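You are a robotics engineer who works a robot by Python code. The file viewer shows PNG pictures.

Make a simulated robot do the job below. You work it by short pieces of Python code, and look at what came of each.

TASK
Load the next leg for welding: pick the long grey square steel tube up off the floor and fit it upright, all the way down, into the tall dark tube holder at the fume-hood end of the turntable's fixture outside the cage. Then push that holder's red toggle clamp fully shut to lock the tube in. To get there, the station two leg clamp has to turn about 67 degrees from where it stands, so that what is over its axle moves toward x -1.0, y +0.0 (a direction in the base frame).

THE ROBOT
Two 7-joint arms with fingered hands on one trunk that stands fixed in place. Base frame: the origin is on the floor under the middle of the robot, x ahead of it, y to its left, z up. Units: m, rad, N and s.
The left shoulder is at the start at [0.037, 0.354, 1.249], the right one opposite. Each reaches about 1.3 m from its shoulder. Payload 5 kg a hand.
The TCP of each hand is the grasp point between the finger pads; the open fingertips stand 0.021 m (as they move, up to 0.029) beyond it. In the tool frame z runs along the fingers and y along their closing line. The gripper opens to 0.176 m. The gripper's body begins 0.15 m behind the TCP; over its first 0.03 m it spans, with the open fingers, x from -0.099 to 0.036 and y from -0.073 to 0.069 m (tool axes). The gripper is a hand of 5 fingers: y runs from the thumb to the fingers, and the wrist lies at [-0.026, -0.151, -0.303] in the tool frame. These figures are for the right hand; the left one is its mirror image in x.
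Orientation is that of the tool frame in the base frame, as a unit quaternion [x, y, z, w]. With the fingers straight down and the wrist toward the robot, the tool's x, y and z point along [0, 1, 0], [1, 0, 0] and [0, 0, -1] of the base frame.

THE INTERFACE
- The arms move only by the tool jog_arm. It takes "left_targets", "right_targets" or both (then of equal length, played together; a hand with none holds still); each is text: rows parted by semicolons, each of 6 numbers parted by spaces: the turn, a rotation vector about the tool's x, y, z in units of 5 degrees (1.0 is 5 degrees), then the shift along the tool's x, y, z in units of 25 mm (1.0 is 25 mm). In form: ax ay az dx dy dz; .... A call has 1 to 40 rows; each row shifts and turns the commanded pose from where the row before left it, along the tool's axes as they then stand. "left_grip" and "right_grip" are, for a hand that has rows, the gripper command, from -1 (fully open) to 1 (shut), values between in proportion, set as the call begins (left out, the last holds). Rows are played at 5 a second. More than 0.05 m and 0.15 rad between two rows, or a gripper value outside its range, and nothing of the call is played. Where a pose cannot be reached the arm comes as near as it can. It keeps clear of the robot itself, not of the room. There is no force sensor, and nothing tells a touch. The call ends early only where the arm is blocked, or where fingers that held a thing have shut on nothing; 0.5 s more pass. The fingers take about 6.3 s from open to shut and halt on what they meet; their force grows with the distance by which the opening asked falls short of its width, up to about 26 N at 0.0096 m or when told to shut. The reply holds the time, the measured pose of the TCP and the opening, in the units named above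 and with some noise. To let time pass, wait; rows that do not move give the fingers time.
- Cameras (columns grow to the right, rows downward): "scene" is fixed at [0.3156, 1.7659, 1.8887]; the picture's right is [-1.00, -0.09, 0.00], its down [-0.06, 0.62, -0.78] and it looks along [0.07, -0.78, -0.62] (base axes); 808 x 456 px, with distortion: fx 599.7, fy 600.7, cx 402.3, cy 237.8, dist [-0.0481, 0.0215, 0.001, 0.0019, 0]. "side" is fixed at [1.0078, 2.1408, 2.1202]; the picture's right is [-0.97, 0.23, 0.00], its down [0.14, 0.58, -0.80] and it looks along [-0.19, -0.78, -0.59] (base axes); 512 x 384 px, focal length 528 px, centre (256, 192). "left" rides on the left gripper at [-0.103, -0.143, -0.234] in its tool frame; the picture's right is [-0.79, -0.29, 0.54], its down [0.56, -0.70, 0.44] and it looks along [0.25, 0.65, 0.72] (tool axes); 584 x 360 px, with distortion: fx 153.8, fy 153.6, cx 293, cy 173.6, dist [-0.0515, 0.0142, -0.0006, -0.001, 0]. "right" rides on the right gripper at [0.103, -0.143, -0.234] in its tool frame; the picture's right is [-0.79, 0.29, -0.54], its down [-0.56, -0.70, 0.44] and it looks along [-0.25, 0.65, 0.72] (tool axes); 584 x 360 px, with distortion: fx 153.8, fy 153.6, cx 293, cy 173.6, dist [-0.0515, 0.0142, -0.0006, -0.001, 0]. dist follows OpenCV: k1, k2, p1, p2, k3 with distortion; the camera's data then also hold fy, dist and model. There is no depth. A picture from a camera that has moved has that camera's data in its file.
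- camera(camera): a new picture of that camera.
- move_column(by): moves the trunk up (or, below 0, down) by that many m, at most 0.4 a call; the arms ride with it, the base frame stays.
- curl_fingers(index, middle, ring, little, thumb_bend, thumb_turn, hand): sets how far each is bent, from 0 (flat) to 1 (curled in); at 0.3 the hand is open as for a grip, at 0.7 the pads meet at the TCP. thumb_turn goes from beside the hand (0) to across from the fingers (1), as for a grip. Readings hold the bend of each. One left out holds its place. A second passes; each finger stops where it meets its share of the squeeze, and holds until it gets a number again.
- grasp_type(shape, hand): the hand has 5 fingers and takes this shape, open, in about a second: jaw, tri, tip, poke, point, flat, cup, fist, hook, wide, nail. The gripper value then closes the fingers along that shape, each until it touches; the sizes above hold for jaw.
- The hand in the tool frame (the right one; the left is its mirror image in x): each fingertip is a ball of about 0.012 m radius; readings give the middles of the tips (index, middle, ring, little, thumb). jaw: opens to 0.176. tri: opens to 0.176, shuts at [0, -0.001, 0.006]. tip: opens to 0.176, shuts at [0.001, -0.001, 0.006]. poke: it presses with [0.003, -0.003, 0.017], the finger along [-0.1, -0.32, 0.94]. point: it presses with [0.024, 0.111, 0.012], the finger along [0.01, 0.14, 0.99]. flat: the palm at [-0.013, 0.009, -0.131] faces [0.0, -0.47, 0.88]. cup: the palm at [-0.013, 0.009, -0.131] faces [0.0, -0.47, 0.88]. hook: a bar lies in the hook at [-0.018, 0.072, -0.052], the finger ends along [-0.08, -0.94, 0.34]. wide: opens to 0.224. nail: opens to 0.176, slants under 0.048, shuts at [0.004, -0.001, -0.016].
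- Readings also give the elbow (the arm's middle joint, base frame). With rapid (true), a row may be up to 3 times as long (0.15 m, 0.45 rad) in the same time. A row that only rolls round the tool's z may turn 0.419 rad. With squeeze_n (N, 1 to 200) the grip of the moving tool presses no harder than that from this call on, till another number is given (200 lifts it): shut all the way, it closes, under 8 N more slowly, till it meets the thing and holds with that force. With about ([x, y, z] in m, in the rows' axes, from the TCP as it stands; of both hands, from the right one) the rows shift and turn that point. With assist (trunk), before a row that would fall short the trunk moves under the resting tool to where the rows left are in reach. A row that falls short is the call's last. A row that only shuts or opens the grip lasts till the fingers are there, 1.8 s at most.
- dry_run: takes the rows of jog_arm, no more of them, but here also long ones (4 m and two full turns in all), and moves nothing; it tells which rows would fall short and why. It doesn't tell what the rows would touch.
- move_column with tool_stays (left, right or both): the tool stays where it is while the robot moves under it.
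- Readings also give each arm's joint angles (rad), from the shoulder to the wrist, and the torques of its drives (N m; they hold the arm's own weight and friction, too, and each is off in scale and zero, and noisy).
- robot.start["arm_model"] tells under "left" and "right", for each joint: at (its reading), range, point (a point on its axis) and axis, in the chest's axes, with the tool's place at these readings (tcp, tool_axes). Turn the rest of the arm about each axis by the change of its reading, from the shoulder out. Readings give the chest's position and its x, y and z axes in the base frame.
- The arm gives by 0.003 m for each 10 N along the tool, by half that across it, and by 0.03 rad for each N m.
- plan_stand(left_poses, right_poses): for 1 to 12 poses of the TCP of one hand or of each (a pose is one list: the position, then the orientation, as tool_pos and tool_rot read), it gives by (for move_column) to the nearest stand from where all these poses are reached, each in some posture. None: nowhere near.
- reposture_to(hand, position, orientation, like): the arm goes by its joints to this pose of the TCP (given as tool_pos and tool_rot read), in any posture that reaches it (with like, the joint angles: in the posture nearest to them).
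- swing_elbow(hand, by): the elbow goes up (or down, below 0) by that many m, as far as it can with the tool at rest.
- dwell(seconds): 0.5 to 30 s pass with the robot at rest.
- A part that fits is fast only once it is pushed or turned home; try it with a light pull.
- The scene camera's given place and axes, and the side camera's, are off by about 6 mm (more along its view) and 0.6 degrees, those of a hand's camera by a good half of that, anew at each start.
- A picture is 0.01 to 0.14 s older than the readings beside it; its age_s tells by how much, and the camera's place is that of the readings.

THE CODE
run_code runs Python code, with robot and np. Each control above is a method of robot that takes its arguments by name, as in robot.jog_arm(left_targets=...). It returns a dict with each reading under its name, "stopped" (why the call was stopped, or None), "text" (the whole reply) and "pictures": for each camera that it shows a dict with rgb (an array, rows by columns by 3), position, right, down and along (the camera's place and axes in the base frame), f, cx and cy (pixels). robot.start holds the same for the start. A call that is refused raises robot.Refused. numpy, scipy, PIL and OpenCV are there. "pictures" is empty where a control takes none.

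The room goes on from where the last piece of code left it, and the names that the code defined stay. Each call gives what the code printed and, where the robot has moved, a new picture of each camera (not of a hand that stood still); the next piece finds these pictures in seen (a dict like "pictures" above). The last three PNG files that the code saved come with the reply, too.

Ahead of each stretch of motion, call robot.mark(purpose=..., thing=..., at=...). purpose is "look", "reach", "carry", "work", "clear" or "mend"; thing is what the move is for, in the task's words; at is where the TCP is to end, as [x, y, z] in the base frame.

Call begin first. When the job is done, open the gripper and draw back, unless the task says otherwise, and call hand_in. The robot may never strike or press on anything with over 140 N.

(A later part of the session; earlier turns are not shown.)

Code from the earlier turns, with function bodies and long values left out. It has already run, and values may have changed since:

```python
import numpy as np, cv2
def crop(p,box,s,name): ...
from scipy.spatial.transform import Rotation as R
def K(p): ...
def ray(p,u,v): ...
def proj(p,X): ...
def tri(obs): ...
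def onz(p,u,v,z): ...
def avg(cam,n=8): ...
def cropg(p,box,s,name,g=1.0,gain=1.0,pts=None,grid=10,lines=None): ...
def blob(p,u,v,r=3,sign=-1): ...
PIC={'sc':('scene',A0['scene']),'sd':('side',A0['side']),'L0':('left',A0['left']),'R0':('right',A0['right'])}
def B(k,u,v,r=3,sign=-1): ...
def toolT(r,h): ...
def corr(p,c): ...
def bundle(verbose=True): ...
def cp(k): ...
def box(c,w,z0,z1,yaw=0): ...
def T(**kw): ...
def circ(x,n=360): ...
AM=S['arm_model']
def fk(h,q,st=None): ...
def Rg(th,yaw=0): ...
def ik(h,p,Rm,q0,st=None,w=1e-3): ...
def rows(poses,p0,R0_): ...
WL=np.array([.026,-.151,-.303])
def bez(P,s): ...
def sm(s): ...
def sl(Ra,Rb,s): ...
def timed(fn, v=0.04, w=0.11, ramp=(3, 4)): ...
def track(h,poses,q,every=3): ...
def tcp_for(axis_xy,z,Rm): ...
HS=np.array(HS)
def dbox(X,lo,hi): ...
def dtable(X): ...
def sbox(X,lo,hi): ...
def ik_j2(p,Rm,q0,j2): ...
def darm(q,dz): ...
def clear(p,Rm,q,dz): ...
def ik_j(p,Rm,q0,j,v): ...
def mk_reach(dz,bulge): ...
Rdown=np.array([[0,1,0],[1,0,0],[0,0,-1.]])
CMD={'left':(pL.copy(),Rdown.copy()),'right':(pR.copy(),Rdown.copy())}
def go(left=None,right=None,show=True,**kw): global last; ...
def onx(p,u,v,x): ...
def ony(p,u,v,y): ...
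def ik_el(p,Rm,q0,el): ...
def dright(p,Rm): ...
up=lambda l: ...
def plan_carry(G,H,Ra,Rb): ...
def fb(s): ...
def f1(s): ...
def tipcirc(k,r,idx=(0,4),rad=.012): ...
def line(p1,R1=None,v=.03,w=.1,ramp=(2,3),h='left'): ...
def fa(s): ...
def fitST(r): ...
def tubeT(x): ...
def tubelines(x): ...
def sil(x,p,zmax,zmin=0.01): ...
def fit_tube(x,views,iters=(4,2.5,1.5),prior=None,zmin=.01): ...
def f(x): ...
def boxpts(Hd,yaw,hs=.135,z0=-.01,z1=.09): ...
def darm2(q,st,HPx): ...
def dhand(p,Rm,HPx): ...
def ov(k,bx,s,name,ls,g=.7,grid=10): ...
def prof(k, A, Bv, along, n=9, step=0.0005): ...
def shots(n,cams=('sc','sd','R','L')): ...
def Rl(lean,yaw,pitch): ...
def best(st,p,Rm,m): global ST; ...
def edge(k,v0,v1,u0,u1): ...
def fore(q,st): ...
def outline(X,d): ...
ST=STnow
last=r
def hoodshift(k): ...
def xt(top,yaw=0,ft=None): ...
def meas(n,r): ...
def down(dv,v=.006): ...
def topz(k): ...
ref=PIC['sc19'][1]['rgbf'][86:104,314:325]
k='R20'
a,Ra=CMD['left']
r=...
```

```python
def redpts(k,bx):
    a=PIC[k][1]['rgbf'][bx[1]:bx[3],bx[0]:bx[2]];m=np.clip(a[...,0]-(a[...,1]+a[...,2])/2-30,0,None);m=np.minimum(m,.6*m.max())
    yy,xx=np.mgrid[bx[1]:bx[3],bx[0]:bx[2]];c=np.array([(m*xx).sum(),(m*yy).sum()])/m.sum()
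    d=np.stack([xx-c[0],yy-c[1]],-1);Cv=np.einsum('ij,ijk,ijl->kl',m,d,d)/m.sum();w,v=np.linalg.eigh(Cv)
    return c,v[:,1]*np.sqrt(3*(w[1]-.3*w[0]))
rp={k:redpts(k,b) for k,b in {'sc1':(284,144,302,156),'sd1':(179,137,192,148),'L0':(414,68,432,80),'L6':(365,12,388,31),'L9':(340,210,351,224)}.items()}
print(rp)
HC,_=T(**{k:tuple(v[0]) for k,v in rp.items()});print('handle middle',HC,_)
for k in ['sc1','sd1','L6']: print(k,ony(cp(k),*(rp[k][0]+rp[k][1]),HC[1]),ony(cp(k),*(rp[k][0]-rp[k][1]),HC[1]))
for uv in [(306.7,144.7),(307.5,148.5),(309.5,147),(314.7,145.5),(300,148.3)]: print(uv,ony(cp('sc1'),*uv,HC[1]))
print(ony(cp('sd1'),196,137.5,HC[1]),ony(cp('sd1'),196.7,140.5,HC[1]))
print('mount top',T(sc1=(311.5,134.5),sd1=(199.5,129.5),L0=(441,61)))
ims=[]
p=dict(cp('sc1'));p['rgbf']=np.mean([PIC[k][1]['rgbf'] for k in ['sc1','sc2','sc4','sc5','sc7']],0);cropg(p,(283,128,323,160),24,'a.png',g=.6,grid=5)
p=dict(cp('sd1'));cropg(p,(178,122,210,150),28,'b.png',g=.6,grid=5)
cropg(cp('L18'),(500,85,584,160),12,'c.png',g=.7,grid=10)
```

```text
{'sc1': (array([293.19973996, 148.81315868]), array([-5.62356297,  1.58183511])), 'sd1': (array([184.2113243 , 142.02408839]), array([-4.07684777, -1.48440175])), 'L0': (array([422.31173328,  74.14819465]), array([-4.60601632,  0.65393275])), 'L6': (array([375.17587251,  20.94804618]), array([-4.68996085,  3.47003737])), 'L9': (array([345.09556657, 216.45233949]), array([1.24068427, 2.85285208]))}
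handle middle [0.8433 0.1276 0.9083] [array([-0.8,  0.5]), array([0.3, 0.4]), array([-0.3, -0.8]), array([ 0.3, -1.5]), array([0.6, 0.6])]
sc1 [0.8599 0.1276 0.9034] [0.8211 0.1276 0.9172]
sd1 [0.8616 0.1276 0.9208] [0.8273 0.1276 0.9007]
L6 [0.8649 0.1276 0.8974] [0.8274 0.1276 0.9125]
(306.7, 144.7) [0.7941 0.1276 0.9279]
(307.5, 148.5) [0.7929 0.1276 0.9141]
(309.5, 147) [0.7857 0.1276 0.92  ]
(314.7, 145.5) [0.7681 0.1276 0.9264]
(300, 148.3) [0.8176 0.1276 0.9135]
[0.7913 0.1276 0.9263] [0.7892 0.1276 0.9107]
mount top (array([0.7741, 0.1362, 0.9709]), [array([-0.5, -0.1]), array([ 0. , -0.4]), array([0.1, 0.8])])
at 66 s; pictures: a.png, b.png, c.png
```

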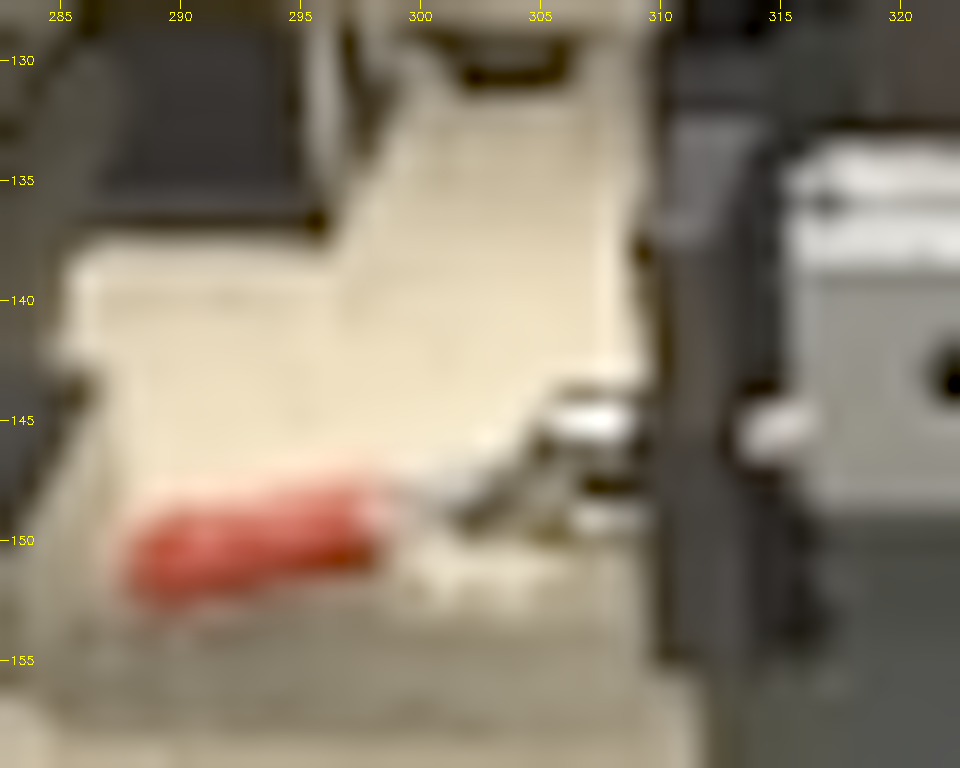

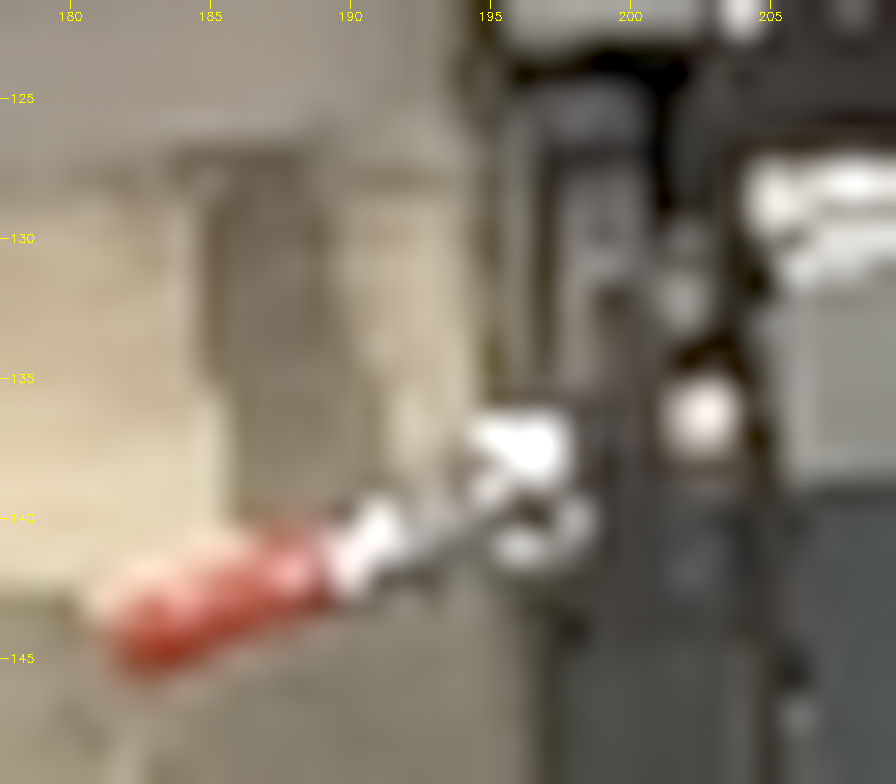

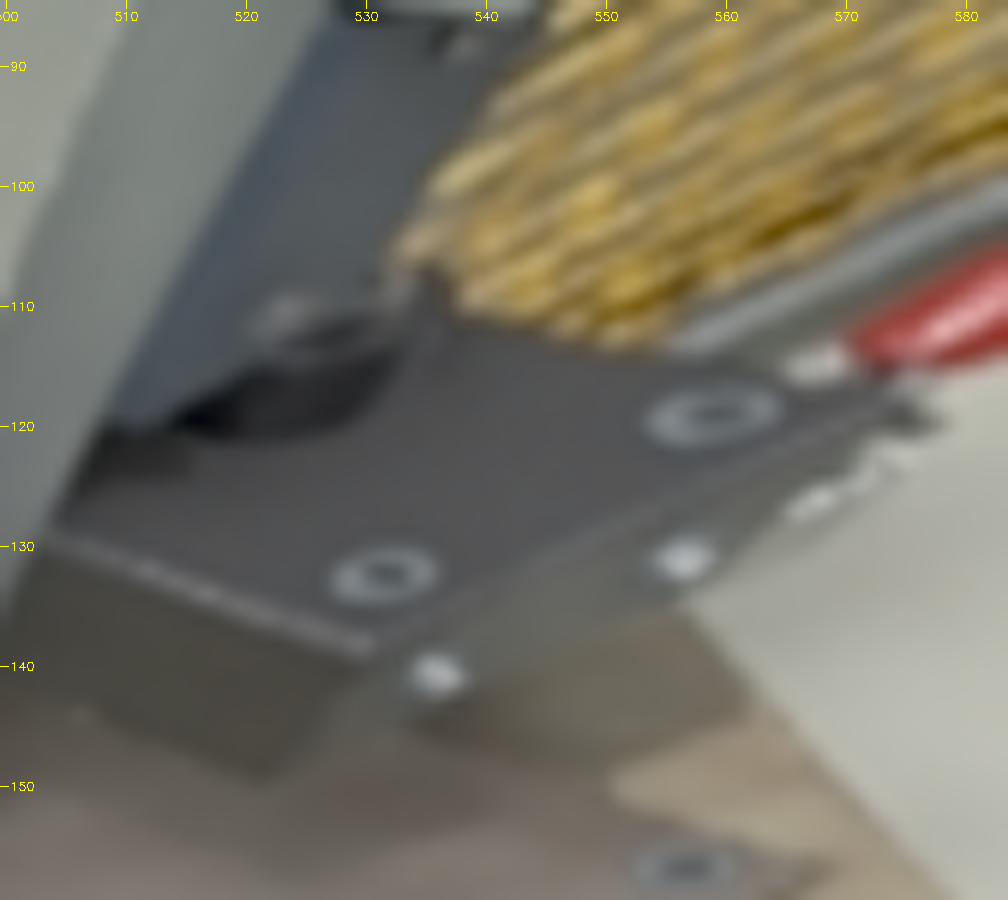

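```python
pRn,RRn=toolT(last,'right');PR=fk('right',last['right_joint angles'],ST)[2]
RS=np.vstack([np.c_[pRn+(HS[:,:3]*[-1,1,1])@RRn.T,HS[:,3]]]+[np.r_[pRn+RRn@np.array(t),.025] for t in last['right_fingertips']]+[np.r_[PR[3]+(PR[5]-PR[3])*s,.08] for s in np.linspace(0,.85,6)])
def keep(X):  # distance to a generous keep-out round hood and hose
    xe=np.interp(X[:,2],[1.385,1.62,1.9],[.585,.535,.48]);ye=np.interp(X[:,2],[1.385,1.62,1.9],[.275,.31,.35])
    d=np.c_[xe-X[:,0],ye-X[:,1],1.25-X[:,2]];return np.linalg.norm(np.maximum(d,0),axis=1)+np.minimum(d.max(1),0)
def state(q):
    p,Rm,P=fk('left',q,ST);c=p+HS[:,:3]@Rm.T
    fa_=np.array([P[3]+(P[5]-P[3])*s for s in np.linspace(0,.85,6)])
    dr=(np.linalg.norm(np.vstack([c,fa_])[:,None]-RS[:,:3],axis=2)-RS[:,3]-np.r_[HS[:,3],[.08]*6][:,None]).min()
    df=min((sbox(c,[.674,-.4,.75],[.80,.174,1.10])-HS[:,3]).min(),(sbox(c,[.705,-.4,1.0],[.81,.10,1.32])-HS[:,3]).min(),(dtable(c)-HS[:,3]).min())
    return 'tcp %s wr %s el %s hood %.3f %.3f right %.3f fix %.3f'%(p.round(3),P[5].round(2),P[3].round(2),keep(fore(q,ST)).min(),(keep(c)-HS[:,3]).min(),dr,df)
def Rc(head,up): return R.from_euler('z',head,degrees=True).as_matrix()@R.from_euler('y',-up,degrees=True).as_matrix()@Rdown
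TIP=np.array([-.03,.185,-.05]);RC=Rc(-60,18)
a,Ra=CMD['left'];B1=np.array([.575,.15,1.125])
def fr(s): return bez([a,a+[0,.004,.05],[.68,.14,1.16],B1],s),sl(Ra,Rdown,sm((s-.35)/.65))
pr_=timed(fr,v=.03,ramp=(3,3));q=np.array(last['left_joint angles'])
for p,Rm in pr_:
    q,e=ik('left',p,Rm,q,ST);print(q.round(2),state(q))
qB=q
for head,upp,wr in [(-45,14,[.47,.50,1.04])]:
    Rm=Rc(head,upp);p=np.array(wr)-Rm@WL
    for el in [(.1,.8,1.0),(.15,.6,.8)]:
        qC,e=ik_el(p,Rm,np.array([.2,1.,-.3,2.3,.5,-1.,0]),np.array(el));print(el,qC.round(2),e)
        for s in np.linspace(0,1,11): print('  ',state(qB+(qC-qB)*s))
```

```text
[ 2.49  0.35 -2.19  1.96  1.49 -1.09  1.51] tcp [0.737 0.123 1.116] wr [0.58 0.11 1.41] el [0.39 0.5  1.59] hood -0.010 0.064 right 0.140 fix -0.040
[ 2.51  0.36 -2.18  1.96  1.51 -1.1   1.49] tcp [0.734 0.125 1.129] wr [0.57 0.12 1.43] el [0.38 0.5  1.59] hood -0.010 0.062 right 0.145 fix -0.038
[ 2.54  0.38 -2.17  1.98  1.54 -1.11  1.48] tcp [0.72  0.129 1.143] wr [0.56 0.12 1.44] el [0.37 0.51 1.6 ] hood -0.003 0.058 right 0.145 fix -0.034
[ 2.57  0.41 -2.16  2.04  1.55 -1.12  1.51] tcp [0.694 0.134 1.149] wr [0.53 0.13 1.45] el [0.36 0.53 1.61] hood 0.009 0.050 right 0.141 fix -0.026
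[ 2.59  0.46 -2.15  2.11  1.55 -1.11  1.54] tcp [0.667 0.139 1.148] wr [0.51 0.15 1.45] el [0.34 0.55 1.61] hood 0.021 0.041 right 0.138 fix -0.012
[ 2.6   0.49 -2.14  2.17  1.55 -1.1   1.58] tcp [0.64  0.143 1.143] wr [0.49 0.16 1.45] el [0.33 0.56 1.61] hood 0.036 0.032 right 0.134 fix -0.004
[ 2.62  0.52 -2.14  2.24  1.55 -1.1   1.63] tcp [0.614 0.146 1.137] wr [0.46 0.17 1.44] el [0.32 0.58 1.61] hood 0.053 0.025 right 0.126 fix 0.015
[ 2.63  0.54 -2.14  2.28  1.54 -1.09  1.67] tcp [0.594 0.148 1.131] wr [0.44 0.17 1.43] el [0.32 0.58 1.61] hood 0.068 0.022 right 0.117 fix 0.032
[ 2.64  0.54 -2.13  2.31  1.54 -1.1   1.69] tcp [0.581 0.149 1.127] wr [0.43 0.18 1.43] el [0.31 0.59 1.61] hood 0.079 0.021 right 0.110 fix 0.044
[ 2.64  0.55 -2.13  2.33  1.54 -1.1   1.71] tcp [0.575 0.15  1.125] wr [0.42 0.18 1.43] el [0.31 0.59 1.61] hood 0.084 0.020 right 0.107 fix 0.049
(0.1, 0.8, 1.0) [ 0.17  1.08 -0.35  2.24  1.08 -0.8  -0.06] 7.618730318516261e-06
   tcp [0.575 0.15  1.125] wr [0.42 0.18 1.43] el [0.31 0.59 1.61] hood 0.084 0.020 right 0.107 fix 0.049
   tcp [0.547 0.09  1.087] wr [0.44 0.17 1.4 ] el [0.38 0.61 1.53] hood 0.066 0.068 right 0.045 fix 0.029
   tcp [0.526 0.045 1.065] wr [0.45 0.17 1.37] el [0.43 0.63 1.44] hood 0.038 0.096 right 0.003 fix 0.023
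   tcp [0.518 0.018 1.053] wr [0.47 0.19 1.34] el [0.45 0.65 1.35] hood 0.033 0.072 right -0.008 fix 0.025
   tcp [0.525 0.009 1.043] wr [0.49 0.22 1.31] el [0.44 0.67 1.25] hood 0.017 0.040 right -0.008 fix 0.016
   tcp [0.544 0.019 1.025] wr [0.51 0.25 1.27] el [0.41 0.69 1.17] hood 0.008 0.009 right -0.017 fix -0.008
   tcp [0.57  0.049 0.995] wr [0.52 0.29 1.22] el [0.37 0.71 1.1 ] hood 0.012 -0.001 right -0.012 fix -0.034
   tcp [0.596 0.097 0.952] wr [0.52 0.34 1.17] el [0.31 0.73 1.04] hood 0.043 0.028 right 0.028 fix -0.047
   tcp [0.613 0.162 0.898] wr [0.52 0.4  1.12] el [0.24 0.75 1.01] hood 0.090 0.074 right 0.080 fix -0.027
   tcp [0.617 0.24  0.839] wr [0.5  0.45 1.08] el [0.17 0.77 1.  ] hood 0.139 0.123 right 0.135 fix 0.018
   tcp [0.607 0.326 0.783] wr [0.47 0.5  1.04] el [0.11 0.79 1.  ] hood 0.186 0.169 right 0.198 fix 0.085
(0.15, 0.6, 0.8) [ 0.06  0.49  0.08  2.24  0.99 -1.36 -0.42] 4.6996305636439214e-05
   tcp [0.575 0.15  1.125] wr [0.42 0.18 1.43] el [0.31 0.59 1.61] hood 0.084 0.020 right 0.107 fix 0.049
   tcp [0.538 0.078 1.088] wr [0.42 0.14 1.4 ] el [0.39 0.58 1.54] hood 0.051 0.097 right 0.034 fix 0.041
   tcp [0.504 0.018 1.071] wr [0.42 0.12 1.38] el [0.45 0.58 1.45] hood 0.007 0.155 right -0.009 fix 0.049
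   tcp [ 0.482 -0.028  1.071] wr [0.43 0.12 1.37] el [0.49 0.57 1.35] hood -0.014 0.152 right -0.017 fix 0.067
   tcp [ 0.48  -0.056  1.081] wr [0.45 0.13 1.36] el [0.5  0.57 1.24] hood -0.019 0.131 right -0.009 fix 0.075
   tcp [ 0.5   -0.061  1.088] wr [0.47 0.16 1.34] el [0.49 0.57 1.13] hood 0.023 0.091 right 0.002 fix 0.067
   tcp [ 0.54 -0.04  1.08] wr [0.5  0.21 1.31] el [0.45 0.58 1.03] hood 0.011 0.039 right 0.025 fix 0.038
   tcp [0.588 0.01  1.046] wr [0.52 0.27 1.26] el [0.38 0.58 0.94] hood 0.005 -0.006 right 0.028 fix -0.009
   tcp [0.627 0.09  0.98 ] wr [0.53 0.34 1.19] el [0.3  0.58 0.87] hood 0.027 0.012 right 0.052 fix -0.065
   tcp [0.639 0.197 0.888] wr [0.51 0.42 1.11] el [0.19 0.59 0.83] hood 0.100 0.084 right 0.111 fix -0.009
   tcp [0.607 0.326 0.783] wr [0.47 0.5  1.04] el [0.08 0.59 0.81] hood 0.185 0.169 right 0.198 fix 0.085
at 66 s; pictures: none, as the robot has not moved
```

```python
def keep(X):
    xe=np.interp(X[:,2],[1.385,1.62,1.9],[.585,.535,.48]);ye=np.interp(X[:,2],[1.385,1.62,1.9],[.275,.31,.35]);ze=np.interp(X[:,1],[.3,.55],[1.30,1.24])
    d=np.c_[xe-X[:,0],ye-X[:,1],ze-X[:,2]];return np.linalg.norm(np.maximum(d,0),axis=1)+np.minimum(d.max(1),0)
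B1=np.array([.565,.205,1.07])
def fr(s): return bez([a,a+[0,.003,.05],[.68,.13,1.175],[.575,.13,1.14],B1],s),sl(Ra,Rdown,sm((s-.5)/.5))
pr_=timed(fr,v=.03,ramp=(3,3));q=np.array(last['left_joint angles'])
print(robot.dry_run(left_targets=rows(pr_,*CMD['left']))['text'].split('\n')[0])
for p,Rm in pr_:
    q,e=ik('left',p,Rm,q,ST);print(q.round(2),state(q))
print('swing')
for j3 in np.linspace(q[2],-.8,7)[1:]:
    q,e=ik_j(B1,Rdown,q,2,j3);print(q.round(2),state(q))
    if abs(j3+1.03)<.12: qS=q
tip_pre=np.array([.80,.21,.89]);Ppre=tip_pre-RC@TIP;wB=B1+Rdown@WL;wP=Ppre+RC@WL;print(wP)
def fc(s):
    Rm=sl(Rdown,RC,sm((s-.1)/.85));return bez([wB,[.44,.36,1.24],[.46,.55,1.06],wP],s)-Rm@WL,Rm
q=qS
for p,Rm in timed(fc):
    q,e=ik('left',p,Rm,q,ST);print(q.round(2),round(e,3),state(q))
```

```text
every row is in reach
[ 2.49  0.35 -2.19  1.96  1.49 -1.09  1.51] tcp [0.737 0.123 1.116] wr [0.58 0.11 1.41] el [0.39 0.5  1.59] hood -0.010 0.068 right 0.140 fix -0.040
[ 2.51  0.36 -2.18  1.96  1.52 -1.1   1.49] tcp [0.733 0.124 1.13 ] wr [0.57 0.11 1.43] el [0.38 0.5  1.59] hood -0.009 0.065 right 0.144 fix -0.039
[ 2.54  0.37 -2.16  1.98  1.54 -1.12  1.49] tcp [0.718 0.126 1.145] wr [0.56 0.12 1.44] el [0.37 0.51 1.6 ] hood -0.002 0.063 right 0.144 fix -0.037
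[ 2.57  0.39 -2.15  2.04  1.56 -1.13  1.51] tcp [0.691 0.129 1.153] wr [0.53 0.12 1.45] el [0.36 0.52 1.61] hood 0.014 0.059 right 0.135 fix -0.031
[ 2.6   0.41 -2.14  2.1   1.56 -1.14  1.55] tcp [0.663 0.133 1.151] wr [0.5  0.12 1.45] el [0.34 0.52 1.62] hood 0.033 0.056 right 0.121 fix -0.024
[ 2.62  0.44 -2.14  2.17  1.55 -1.14  1.6 ] tcp [0.637 0.14  1.144] wr [0.48 0.13 1.44] el [0.33 0.54 1.62] hood 0.050 0.047 right 0.112 fix -0.011
[ 2.63  0.48 -2.15  2.24  1.54 -1.13  1.64] tcp [0.612 0.148 1.133] wr [0.45 0.15 1.43] el [0.33 0.56 1.62] hood 0.063 0.034 right 0.108 fix 0.015
[ 2.63  0.53 -2.16  2.31  1.5  -1.11  1.69] tcp [0.592 0.161 1.117] wr [0.44 0.17 1.42] el [0.32 0.58 1.61] hood 0.075 0.018 right 0.100 fix 0.040
[ 2.63  0.58 -2.18  2.37  1.46 -1.09  1.72] tcp [0.576 0.176 1.099] wr [0.42 0.2  1.4 ] el [0.31 0.6  1.6 ] hood 0.085 0.009 right 0.096 fix 0.046
[ 2.62  0.62 -2.21  2.41  1.42 -1.08  1.74] tcp [0.569 0.19  1.085] wr [0.42 0.21 1.39] el [0.31 0.62 1.58] hood 0.092 0.014 right 0.095 fix 0.037
[ 2.62  0.64 -2.22  2.43  1.39 -1.08  1.75] tcp [0.566 0.2   1.075] wr [0.42 0.23 1.38] el [0.31 0.63 1.58] hood 0.097 0.021 right 0.095 fix 0.033
[ 2.61  0.65 -2.23  2.44  1.37 -1.08  1.75] tcp [0.565 0.205 1.07 ] wr [0.41 0.23 1.37] el [0.31 0.63 1.57] hood 0.098 0.025 right 0.096 fix 0.032
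swing
[ 2.39  0.76 -2.    2.44  1.33 -1.29  1.7 ] tcp [0.565 0.205 1.07 ] wr [0.41 0.23 1.37] el [0.35 0.67 1.5 ] hood 0.094 0.025 right 0.096 fix 0.032
[ 2.16  0.81 -1.76  2.44  1.29 -1.46  1.66] tcp [0.565 0.205 1.07 ] wr [0.41 0.23 1.37] el [0.38 0.69 1.42] hood 0.086 0.025 right 0.096 fix 0.032
[ 1.94  0.82 -1.52  2.44  1.25 -1.62  1.61] tcp [0.565 0.205 1.07 ] wr [0.41 0.23 1.37] el [0.41 0.69 1.35] hood 0.072 0.025 right 0.096 fix 0.032
[ 1.71  0.79 -1.28  2.44  1.2  -1.78  1.55] tcp [0.565 0.205 1.07 ] wr [0.41 0.23 1.37] el [0.43 0.68 1.28] hood 0.049 0.025 right 0.096 fix 0.032
[ 1.48  0.72 -1.04  2.44  1.12 -1.96  1.47] tcp [0.565 0.205 1.07 ] wr [0.41 0.23 1.37] el [0.45 0.66 1.2 ] hood 0.035 0.025 right 0.096 fix 0.032
[ 1.41  0.69 -0.96  2.44  1.09 -2.01  1.43] tcp [0.565 0.206 1.07 ] wr [0.42 0.24 1.37] el [0.45 0.65 1.17] hood 0.048 0.024 right 0.098 fix 0.032
[0.64962928 0.58244973 1.02678759]
[ 1.47  0.74 -1.04  2.45  1.11 -1.94  1.46] 0.0 tcp [0.566 0.212 1.063] wr [0.42 0.24 1.37] el [0.44 0.67 1.2 ] hood 0.044 0.029 right 0.095 fix 0.030
[ 1.44  0.78 -1.05  2.46  1.08 -1.91  1.43] 0.0 tcp [0.569 0.225 1.049] wr [0.42 0.25 1.35] el [0.43 0.68 1.19] hood 0.062 0.038 right 0.095 fix 0.031
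[ 1.4   0.85 -1.05  2.47  1.05 -1.86  1.4 ] 0.0 tcp [0.573 0.245 1.029] wr [0.42 0.27 1.33] el [0.4  0.71 1.18] hood 0.082 0.049 right 0.097 fix 0.044
[ 1.34  0.94 -1.07  2.48  0.99 -1.76  1.33] 0.0 tcp [0.58  0.271 1.   ] wr [0.43 0.3  1.3 ] el [0.37 0.74 1.16] hood 0.084 0.053 right 0.108 fix 0.063
[ 1.26  1.04 -1.08  2.48  0.93 -1.6   1.23] 0.0 tcp [0.59  0.292 0.97 ] wr [0.44 0.33 1.27] el [0.32 0.77 1.16] hood 0.089 0.061 right 0.097 fix 0.076
[ 1.19  1.14 -1.1   2.46  0.88 -1.4   1.1 ] 0.0 tcp [0.601 0.306 0.94 ] wr [0.44 0.37 1.23] el [0.28 0.79 1.16] hood 0.091 0.074 right 0.094 fix 0.085
[ 1.14  1.2  -1.11  2.43  0.86 -1.22  0.98] 0.0 tcp [0.611 0.314 0.918] wr [0.45 0.4  1.21] el [0.25 0.81 1.16] hood 0.092 0.080 right 0.103 fix 0.089
[ 1.09  1.25 -1.13  2.4   0.87 -1.05  0.86] 0.0 tcp [0.619 0.319 0.9  ] wr [0.46 0.42 1.18] el [0.22 0.82 1.16] hood 0.094 0.082 right 0.118 fix 0.089
[ 1.07  1.29 -1.15  2.36  0.9  -0.9   0.72] 0.0 tcp [0.625 0.321 0.883] wr [0.47 0.45 1.16] el [0.21 0.82 1.16] hood 0.096 0.085 right 0.139 fix 0.088
[ 1.05  1.31 -1.18  2.31  0.97 -0.76  0.56] 0.0 tcp [0.631 0.324 0.868] wr [0.48 0.47 1.14] el [0.2  0.83 1.17] hood 0.098 0.088 right 0.163 fix 0.087
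[ 1.04  1.32 -1.2   2.25  1.08 -0.65  0.36] 0.0 tcp [0.636 0.326 0.854] wr [0.5  0.49 1.12] el [0.19 0.83 1.17] hood 0.102 0.093 right 0.190 fix 0.087
[ 1.03  1.32 -1.23  2.18  1.26 -0.55  0.09] 0.0 tcp [0.643 0.329 0.84 ] wr [0.51 0.51 1.1 ] el [0.19 0.83 1.17] hood 0.107 0.098 right 0.221 fix 0.088
[ 1.01  1.31 -1.23  2.1   1.51 -0.51 -0.24] 0.0 tcp [0.653 0.335 0.826] wr [0.54 0.53 1.08] el [0.19 0.83 1.16] hood 0.109 0.105 right 0.224 fix 0.092
[ 0.95  1.26 -1.17  1.98  1.78 -0.54 -0.62] 0.0 tcp [0.675 0.344 0.808] wr [0.57 0.56 1.05] el [0.2  0.82 1.14] hood 0.112 0.118 right 0.234 fix 0.096
[ 0.93  1.21 -1.13  1.87  1.9  -0.59 -0.79] 0.0 tcp [0.702 0.353 0.796] wr [0.61 0.57 1.04] el [0.22 0.81 1.12] hood 0.116 0.132 right 0.252 fix 0.089
[ 0.93  1.18 -1.12  1.81  1.93 -0.62 -0.84] 0.0 tcp [0.723 0.359 0.79 ] wr [0.63 0.58 1.03] el [0.23 0.8  1.11] hood 0.120 0.138 right 0.267 fix 0.083
[ 0.94  1.15 -1.11  1.76  1.95 -0.64 -0.87] 0.0 tcp [0.738 0.363 0.787] wr [0.64 0.58 1.03] el [0.24 0.8  1.11] hood 0.123 0.142 right 0.277 fix 0.078
[ 0.94  1.14 -1.11  1.74  1.95 -0.65 -0.88] 0.0 tcp [0.746 0.364 0.785] wr [0.65 0.58 1.03] el [0.25 0.79 1.1 ] hood 0.124 0.143 right 0.282 fix 0.075
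at 66 s; pictures: scene, side
```

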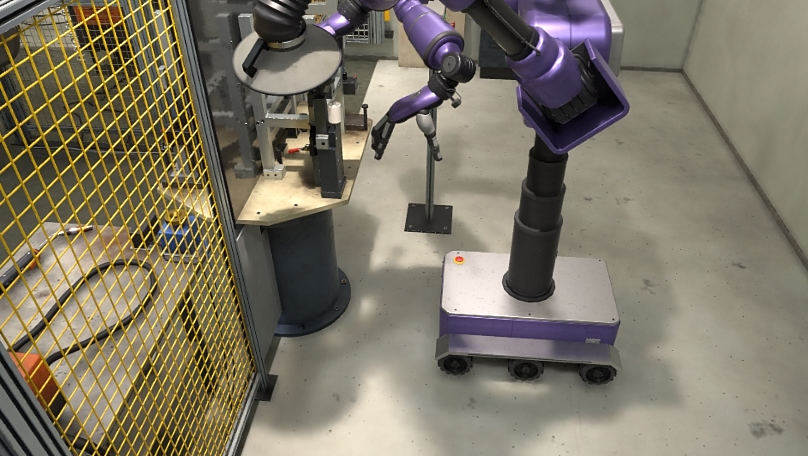

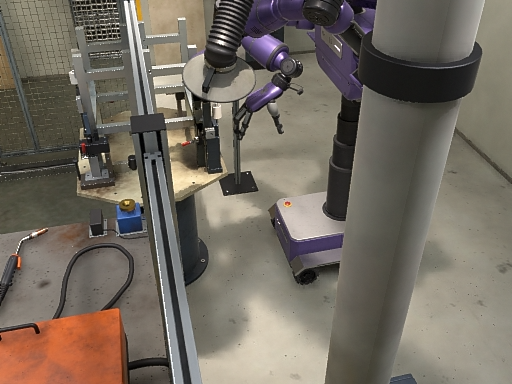

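```python
B1=np.array([.562,.205,1.06])
def fr(s): return bez([a,a+[-.003,.008,.05],[.69,.14,1.15],[.575,.115,1.135],B1],s),sl(Ra,Rdown,sm((s-.6)/.4))
pr_=timed(fr,v=.03,ramp=(3,3));q=np.array(last['left_joint angles'])
t=robot.dry_run(left_targets=rows(pr_,*CMD['left']))['text'].split('\n')[0];print(t)
for p,Rm in pr_:
    q,e=ik('left',p,Rm,q,ST);print(q.round(2),state(q))
if t.startswith('every'):
    robot.mark(purpose='clear',thing='long grey square steel tube',at=[float(v) for v in B1])
    r=go(pr_);shots(23);r23=last;print(hoodshift('sc23'),state(r['left_joint angles']))
    cropg(cp('sc23'),(285,70,355,160),12,'b.png',g=.7)
```

```text
every row is in reach
[ 2.49  0.35 -2.19  1.96  1.49 -1.09  1.51] tcp [0.737 0.124 1.116] wr [0.58 0.11 1.41] el [0.39 0.5  1.59] hood -0.010 0.067 right 0.140 fix -0.040
[ 2.51  0.36 -2.18  1.96  1.51 -1.1   1.49] tcp [0.732 0.126 1.129] wr [0.57 0.12 1.43] el [0.38 0.5  1.59] hood -0.009 0.063 right 0.144 fix -0.037
[ 2.54  0.38 -2.17  1.99  1.53 -1.11  1.49] tcp [0.716 0.13  1.141] wr [0.55 0.12 1.44] el [0.37 0.51 1.6 ] hood -0.000 0.059 right 0.142 fix -0.033
[ 2.57  0.4  -2.16  2.06  1.54 -1.13  1.53] tcp [0.688 0.133 1.143] wr [0.53 0.12 1.44] el [0.36 0.52 1.61] hood 0.016 0.056 right 0.128 fix -0.027
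[ 2.59  0.41 -2.15  2.12  1.54 -1.14  1.58] tcp [0.66  0.135 1.139] wr [0.5  0.13 1.44] el [0.35 0.52 1.62] hood 0.035 0.054 right 0.112 fix -0.022
[ 2.61  0.42 -2.15  2.19  1.53 -1.14  1.63] tcp [0.634 0.14  1.131] wr [0.47 0.13 1.43] el [0.34 0.53 1.62] hood 0.054 0.049 right 0.098 fix -0.009
[ 2.62  0.46 -2.15  2.26  1.51 -1.13  1.68] tcp [0.609 0.147 1.119] wr [0.45 0.15 1.42] el [0.33 0.55 1.62] hood 0.069 0.039 right 0.091 fix 0.017
[ 2.62  0.51 -2.17  2.33  1.48 -1.11  1.73] tcp [0.588 0.159 1.104] wr [0.43 0.17 1.41] el [0.33 0.57 1.61] hood 0.080 0.023 right 0.085 fix 0.041
[ 2.62  0.57 -2.19  2.39  1.43 -1.09  1.76] tcp [0.573 0.175 1.087] wr [0.42 0.2  1.39] el [0.32 0.6  1.59] hood 0.089 0.017 right 0.084 fix 0.037
[ 2.61  0.61 -2.22  2.42  1.39 -1.08  1.77] tcp [0.566 0.189 1.074] wr [0.41 0.21 1.38] el [0.32 0.62 1.58] hood 0.096 0.023 right 0.086 fix 0.031
[ 2.6   0.63 -2.23  2.44  1.36 -1.08  1.78] tcp [0.563 0.2   1.064] wr [0.41 0.23 1.37] el [0.32 0.63 1.58] hood 0.100 0.030 right 0.088 fix 0.029
[ 2.6   0.65 -2.24  2.45  1.34 -1.08  1.78] tcp [0.562 0.205 1.06 ] wr [0.41 0.23 1.36] el [0.31 0.63 1.57] hood 0.102 0.034 right 0.087 fix 0.029
left err mm [ 1.5  1.2 -1.7] deg [-0.24 -0.24 -0.16]
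stopped None
t: 69.4
left_tool_pos: [0.5635, 0.2062, 1.0583]
left_tool_rot: [0.708, 0.706, 0.0, 0.003]
left_grip_width: 0.0011
left_shape: tip
left_bend: [0.7, 0.97, 0.99, 1.0, 0.69, 1.0]
left_fingertips: [[-0.0027, 0.0096, 0.0071], [0.015, -0.0062, -0.093], [0.0436, -0.01, -0.1055], [0.0632, -0.0119, -0.1159], [0.0006, -0.0129, 0.0044]]
left_joint angles: [2.522, 0.693, -2.169, 2.457, 1.314, -1.152, 1.77]
left_joint torques: [40.94, -3.19, 20.98, -16.52, -4.96, -0.96, 0.03]
left_elbow: [0.3099, 0.6503, 1.5522]
left joints allow a turn about the tool's z of: [4.363, -2.094]
trunk travel left (down, up): [-0.408, 0.393]
chest position: [0.0345, -0.0006, 1.2497]
chest axes: [[0.9968, 0.0, -0.0803], [0.0, 1.0, 0.0], [0.0803, 0.0, 0.9968]]
(-14.0, 2.875) tcp [0.564 0.206 1.058] wr [0.41 0.23 1.36] el [0.33 0.65 1.54] hood 0.101 0.036 right 0.086 fix 0.028
at 69 s; pictures: scene, left, side, b.png
```

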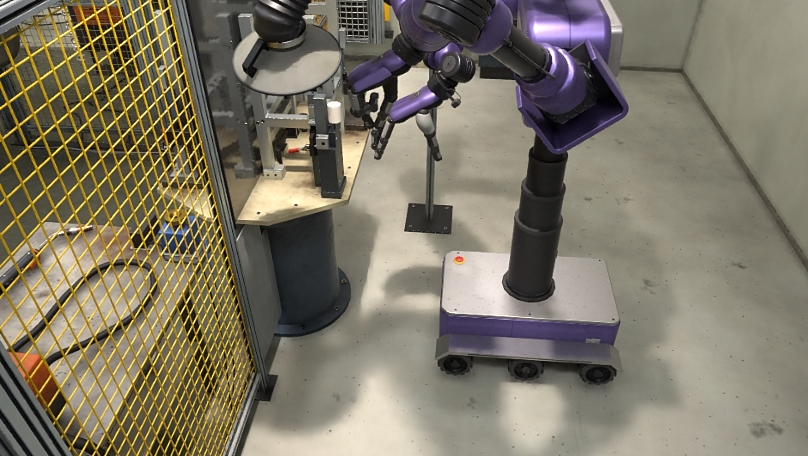

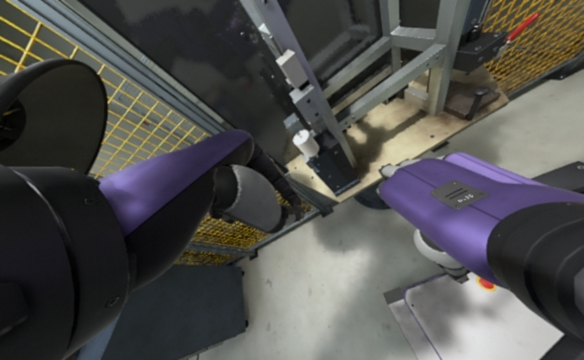

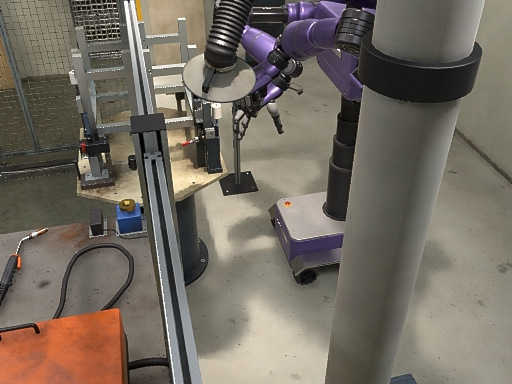

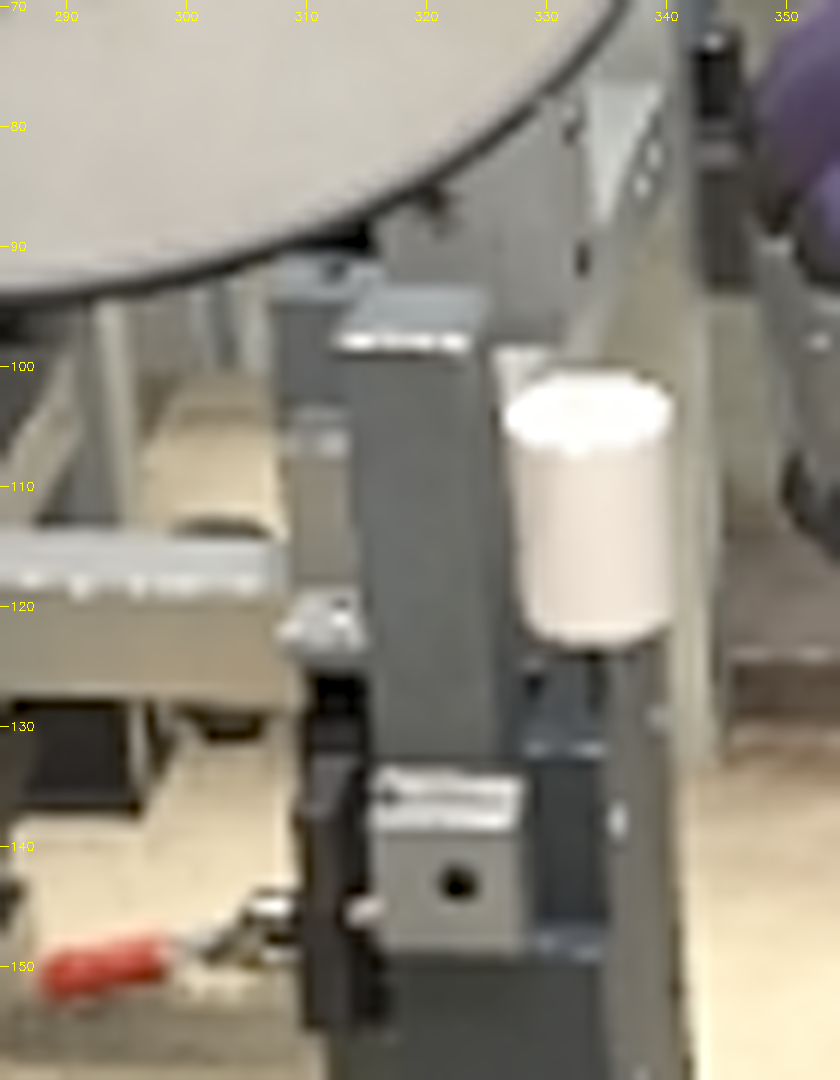

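```python
shots(24)
print(hoodshift('sc24'), topz('sc24'))
cropg(cp('sc24'),(0,0,808,456),1.5,'a.png')
cropg(cp('sc24'),(250,70,400,220),6,'b.png')
cropg(cp('sd24'),(0,0,512,384),2,'c.png')
```

```text
(-14.0, 2.875) [(1.0972, 33.6), (1.1012, 165.6), (1.1052, 82.6), (1.1178, 45.5), (1.1364, 27.2), (1.144, 53.9)]
at 69 s; pictures: a.png, b.png, c.png
```

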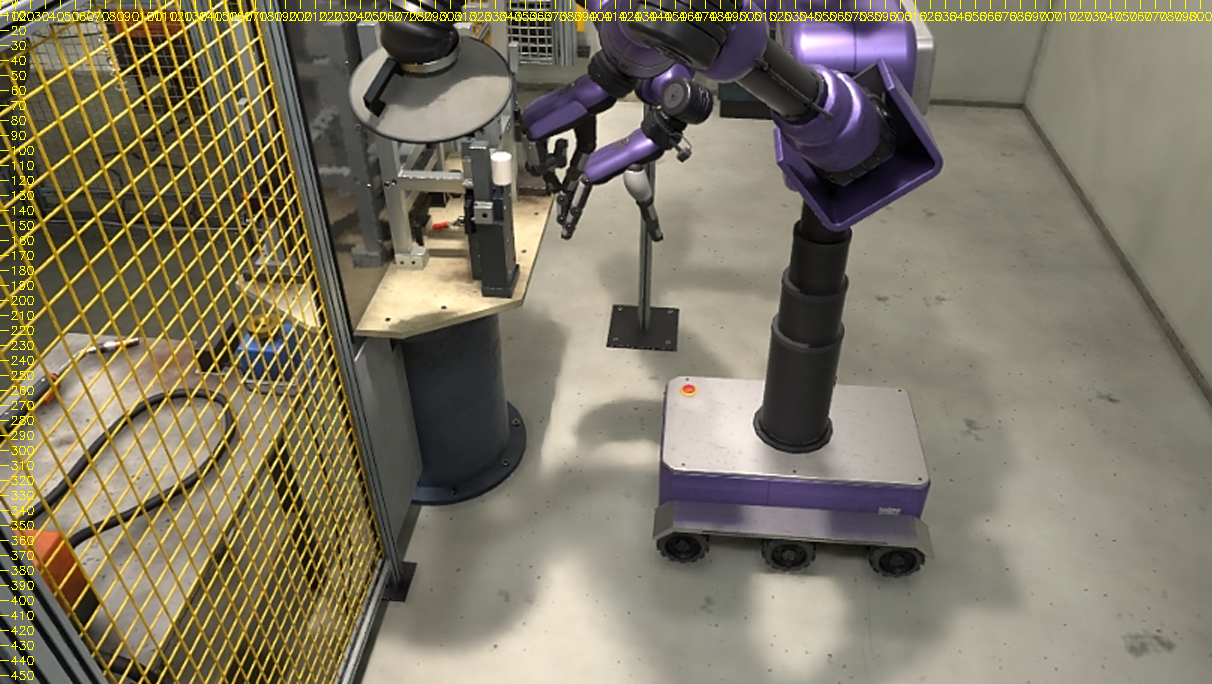

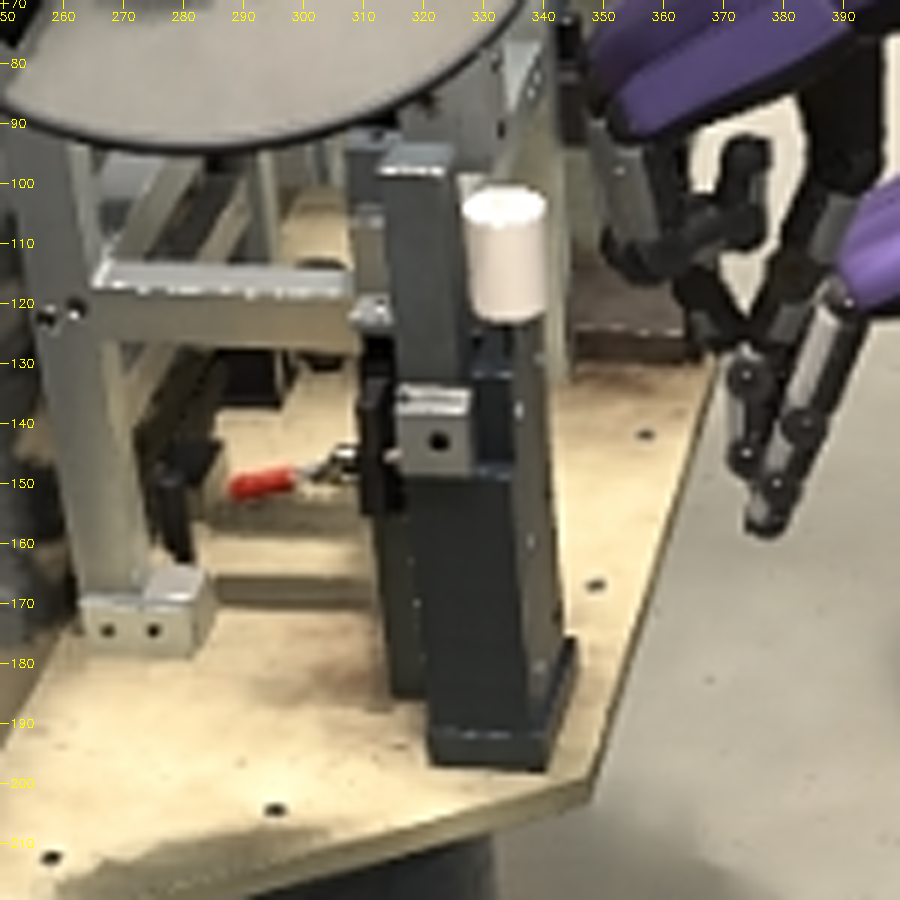

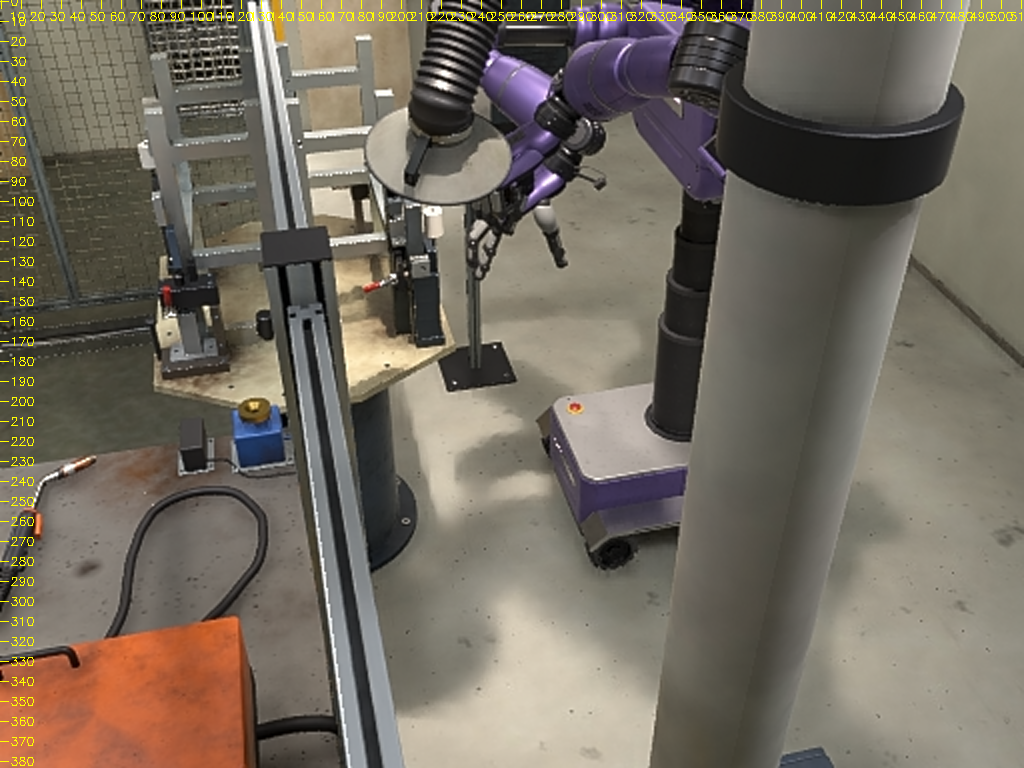

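```python
wB=B1+Rdown@WL; print(wB,wP)
q=np.array(last['left_joint angles'])
for j3 in np.linspace(q[2],-1.1,8):
    try:
        q,e=ik_j('left',B1,Rdown,q,2,j3,ST)
    except Exception as ex:
        print(ex);break
    print(q.round(2),round(e,4),state(q))
```

```text
[0.411 0.231 1.363] [0.64962928 0.58244973 1.02678759]
ik_j() takes 5 positional arguments but 7 were given
at 69 s; pictures: none, as the robot has not moved
```

```python
q=np.array(last['left_joint angles'])
for j3 in np.linspace(q[2],-1.1,8):
    q,e=ik_j(B1,Rdown,q,2,j3)
    print(q.round(2),round(e,4),state(q))
print()
for p,Rm in timed(fc):
    q,e=ik('left',p,Rm,q,ST); print(q.round(2),round(e,4),state(q))
print(AM['left']['range'])
```

```text
[ 2.53  0.69 -2.17  2.45  1.33 -1.15  1.76] 0.0 tcp [0.562 0.205 1.06 ] wr [0.41 0.23 1.36] el [0.33 0.65 1.55] hood 0.100 0.034 right 0.087 fix 0.029
[ 2.39  0.75 -2.02  2.45  1.31 -1.28  1.73] 0.0 tcp [0.562 0.205 1.06 ] wr [0.41 0.23 1.36] el [0.35 0.67 1.5 ] hood 0.098 0.034 right 0.087 fix 0.029
[ 2.24  0.79 -1.86  2.45  1.29 -1.39  1.69] 0.0 tcp [0.562 0.205 1.06 ] wr [0.41 0.23 1.36] el [0.37 0.68 1.45] hood 0.090 0.034 right 0.087 fix 0.029
[ 2.1   0.81 -1.71  2.45  1.26 -1.5   1.66] 0.0 tcp [0.562 0.205 1.06 ] wr [0.41 0.23 1.36] el [0.39 0.69 1.4 ] hood 0.082 0.034 right 0.087 fix 0.029
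[ 1.95  0.82 -1.56  2.45  1.24 -1.6   1.63] 0.0 tcp [0.562 0.205 1.06 ] wr [0.41 0.23 1.36] el [0.41 0.69 1.36] hood 0.073 0.034 right 0.087 fix 0.029
[ 1.81  0.81 -1.41  2.45  1.21 -1.7   1.59] 0.0 tcp [0.562 0.205 1.06 ] wr [0.41 0.23 1.36] el [0.42 0.69 1.31] hood 0.059 0.034 right 0.087 fix 0.029
[ 1.66  0.78 -1.25  2.45  1.17 -1.8   1.55] 0.0 tcp [0.562 0.205 1.06 ] wr [0.41 0.23 1.36] el [0.43 0.68 1.26] hood 0.046 0.034 right 0.087 fix 0.029
[ 1.52  0.74 -1.1   2.45  1.12 -1.91  1.5 ] 0.0 tcp [0.562 0.205 1.06 ] wr [0.41 0.23 1.36] el [0.44 0.67 1.21] hood 0.037 0.034 right 0.087 fix 0.029

[ 1.5   0.76 -1.1   2.46  1.11 -1.9   1.48] 0.0 tcp [0.564 0.212 1.053] wr [0.41 0.24 1.36] el [0.44 0.68 1.21] hood 0.045 0.038 right 0.087 fix 0.028
[ 1.48  0.8  -1.11  2.47  1.08 -1.87  1.46] 0.0 tcp [0.566 0.226 1.04 ] wr [0.42 0.25 1.34] el [0.42 0.69 1.2 ] hood 0.062 0.047 right 0.088 fix 0.032
[ 1.44  0.87 -1.12  2.48  1.05 -1.81  1.42] 0.0 tcp [0.571 0.246 1.021] wr [0.42 0.27 1.32] el [0.4  0.71 1.19] hood 0.085 0.053 right 0.093 fix 0.046
[ 1.38  0.96 -1.13  2.49  0.99 -1.71  1.35] 0.0 tcp [0.578 0.272 0.993] wr [0.43 0.3  1.29] el [0.36 0.74 1.18] hood 0.086 0.058 right 0.104 fix 0.063
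[ 1.31  1.06 -1.15  2.48  0.92 -1.55  1.24] 0.0 tcp [0.589 0.293 0.963] wr [0.43 0.34 1.26] el [0.31 0.77 1.17] hood 0.091 0.066 right 0.093 fix 0.077
[ 1.24  1.15 -1.17  2.46  0.88 -1.36  1.11] 0.0 tcp [0.601 0.307 0.936] wr [0.44 0.37 1.23] el [0.27 0.8  1.17] hood 0.093 0.078 right 0.093 fix 0.086
[ 1.19  1.22 -1.19  2.43  0.86 -1.18  0.99] 0.0 tcp [0.611 0.314 0.915] wr [0.45 0.4  1.2 ] el [0.24 0.81 1.17] hood 0.094 0.082 right 0.103 fix 0.089
[ 1.16  1.26 -1.21  2.4   0.86 -1.02  0.87] 0.0 tcp [0.618 0.319 0.897] wr [0.46 0.42 1.18] el [0.22 0.82 1.17] hood 0.095 0.083 right 0.119 fix 0.089
[ 1.13  1.29 -1.23  2.35  0.9  -0.88  0.73] 0.0 tcp [0.625 0.322 0.881] wr [0.47 0.45 1.16] el [0.21 0.83 1.17] hood 0.097 0.086 right 0.140 fix 0.088
[ 1.11  1.32 -1.26  2.3   0.96 -0.74  0.57] 0.0 tcp [0.631 0.324 0.867] wr [0.48 0.47 1.14] el [0.2  0.83 1.18] hood 0.099 0.089 right 0.164 fix 0.087
[ 1.11  1.33 -1.29  2.25  1.08 -0.62  0.36] 0.0 tcp [0.636 0.326 0.853] wr [0.5  0.49 1.12] el [0.19 0.83 1.18] hood 0.103 0.093 right 0.191 fix 0.087
[ 1.1   1.33 -1.31  2.18  1.26 -0.53  0.1 ] 0.0 tcp [0.643 0.33  0.84 ] wr [0.51 0.51 1.1 ] el [0.19 0.83 1.17] hood 0.107 0.098 right 0.222 fix 0.088
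[ 1.08  1.31 -1.31  2.1   1.52 -0.49 -0.25] 0.0 tcp [0.653 0.335 0.825] wr [0.54 0.53 1.08] el [0.19 0.83 1.17] hood 0.107 0.105 right 0.224 fix 0.092
[ 1.01  1.27 -1.24  1.98  1.81 -0.52 -0.63] 0.0 tcp [0.675 0.344 0.808] wr [0.57 0.56 1.05] el [0.21 0.82 1.15] hood 0.110 0.118 right 0.235 fix 0.096
[ 0.98  1.22 -1.2   1.87  1.93 -0.57 -0.81] 0.0 tcp [0.702 0.353 0.796] wr [0.61 0.57 1.04] el [0.22 0.81 1.13] hood 0.114 0.132 right 0.252 fix 0.089
[ 0.98  1.18 -1.19  1.81  1.96 -0.6  -0.86] 0.0 tcp [0.724 0.359 0.79 ] wr [0.63 0.58 1.03] el [0.24 0.8  1.12] hood 0.119 0.138 right 0.267 fix 0.083
[ 0.99  1.16 -1.18  1.76  1.98 -0.61 -0.89] 0.0 tcp [0.738 0.363 0.787] wr [0.64 0.58 1.03] el [0.24 0.8  1.12] hood 0.121 0.142 right 0.277 fix 0.078
[ 0.99  1.15 -1.18  1.74  1.98 -0.62 -0.9 ] 0.0 tcp [0.746 0.364 0.785] wr [0.65 0.58 1.03] el [0.25 0.8  1.11] hood 0.122 0.143 right 0.282 fix 0.075
[[-1.15192, 2.96706], [-0.40143, 2.56563], [-2.56563, 2.56563], [0.03491, 2.51327], [-2.86234, 2.86234], [-2.00713, 2.00713], [-3.00197, 3.00197]]
at 69 s; pictures: none, as the robot has not moved
```

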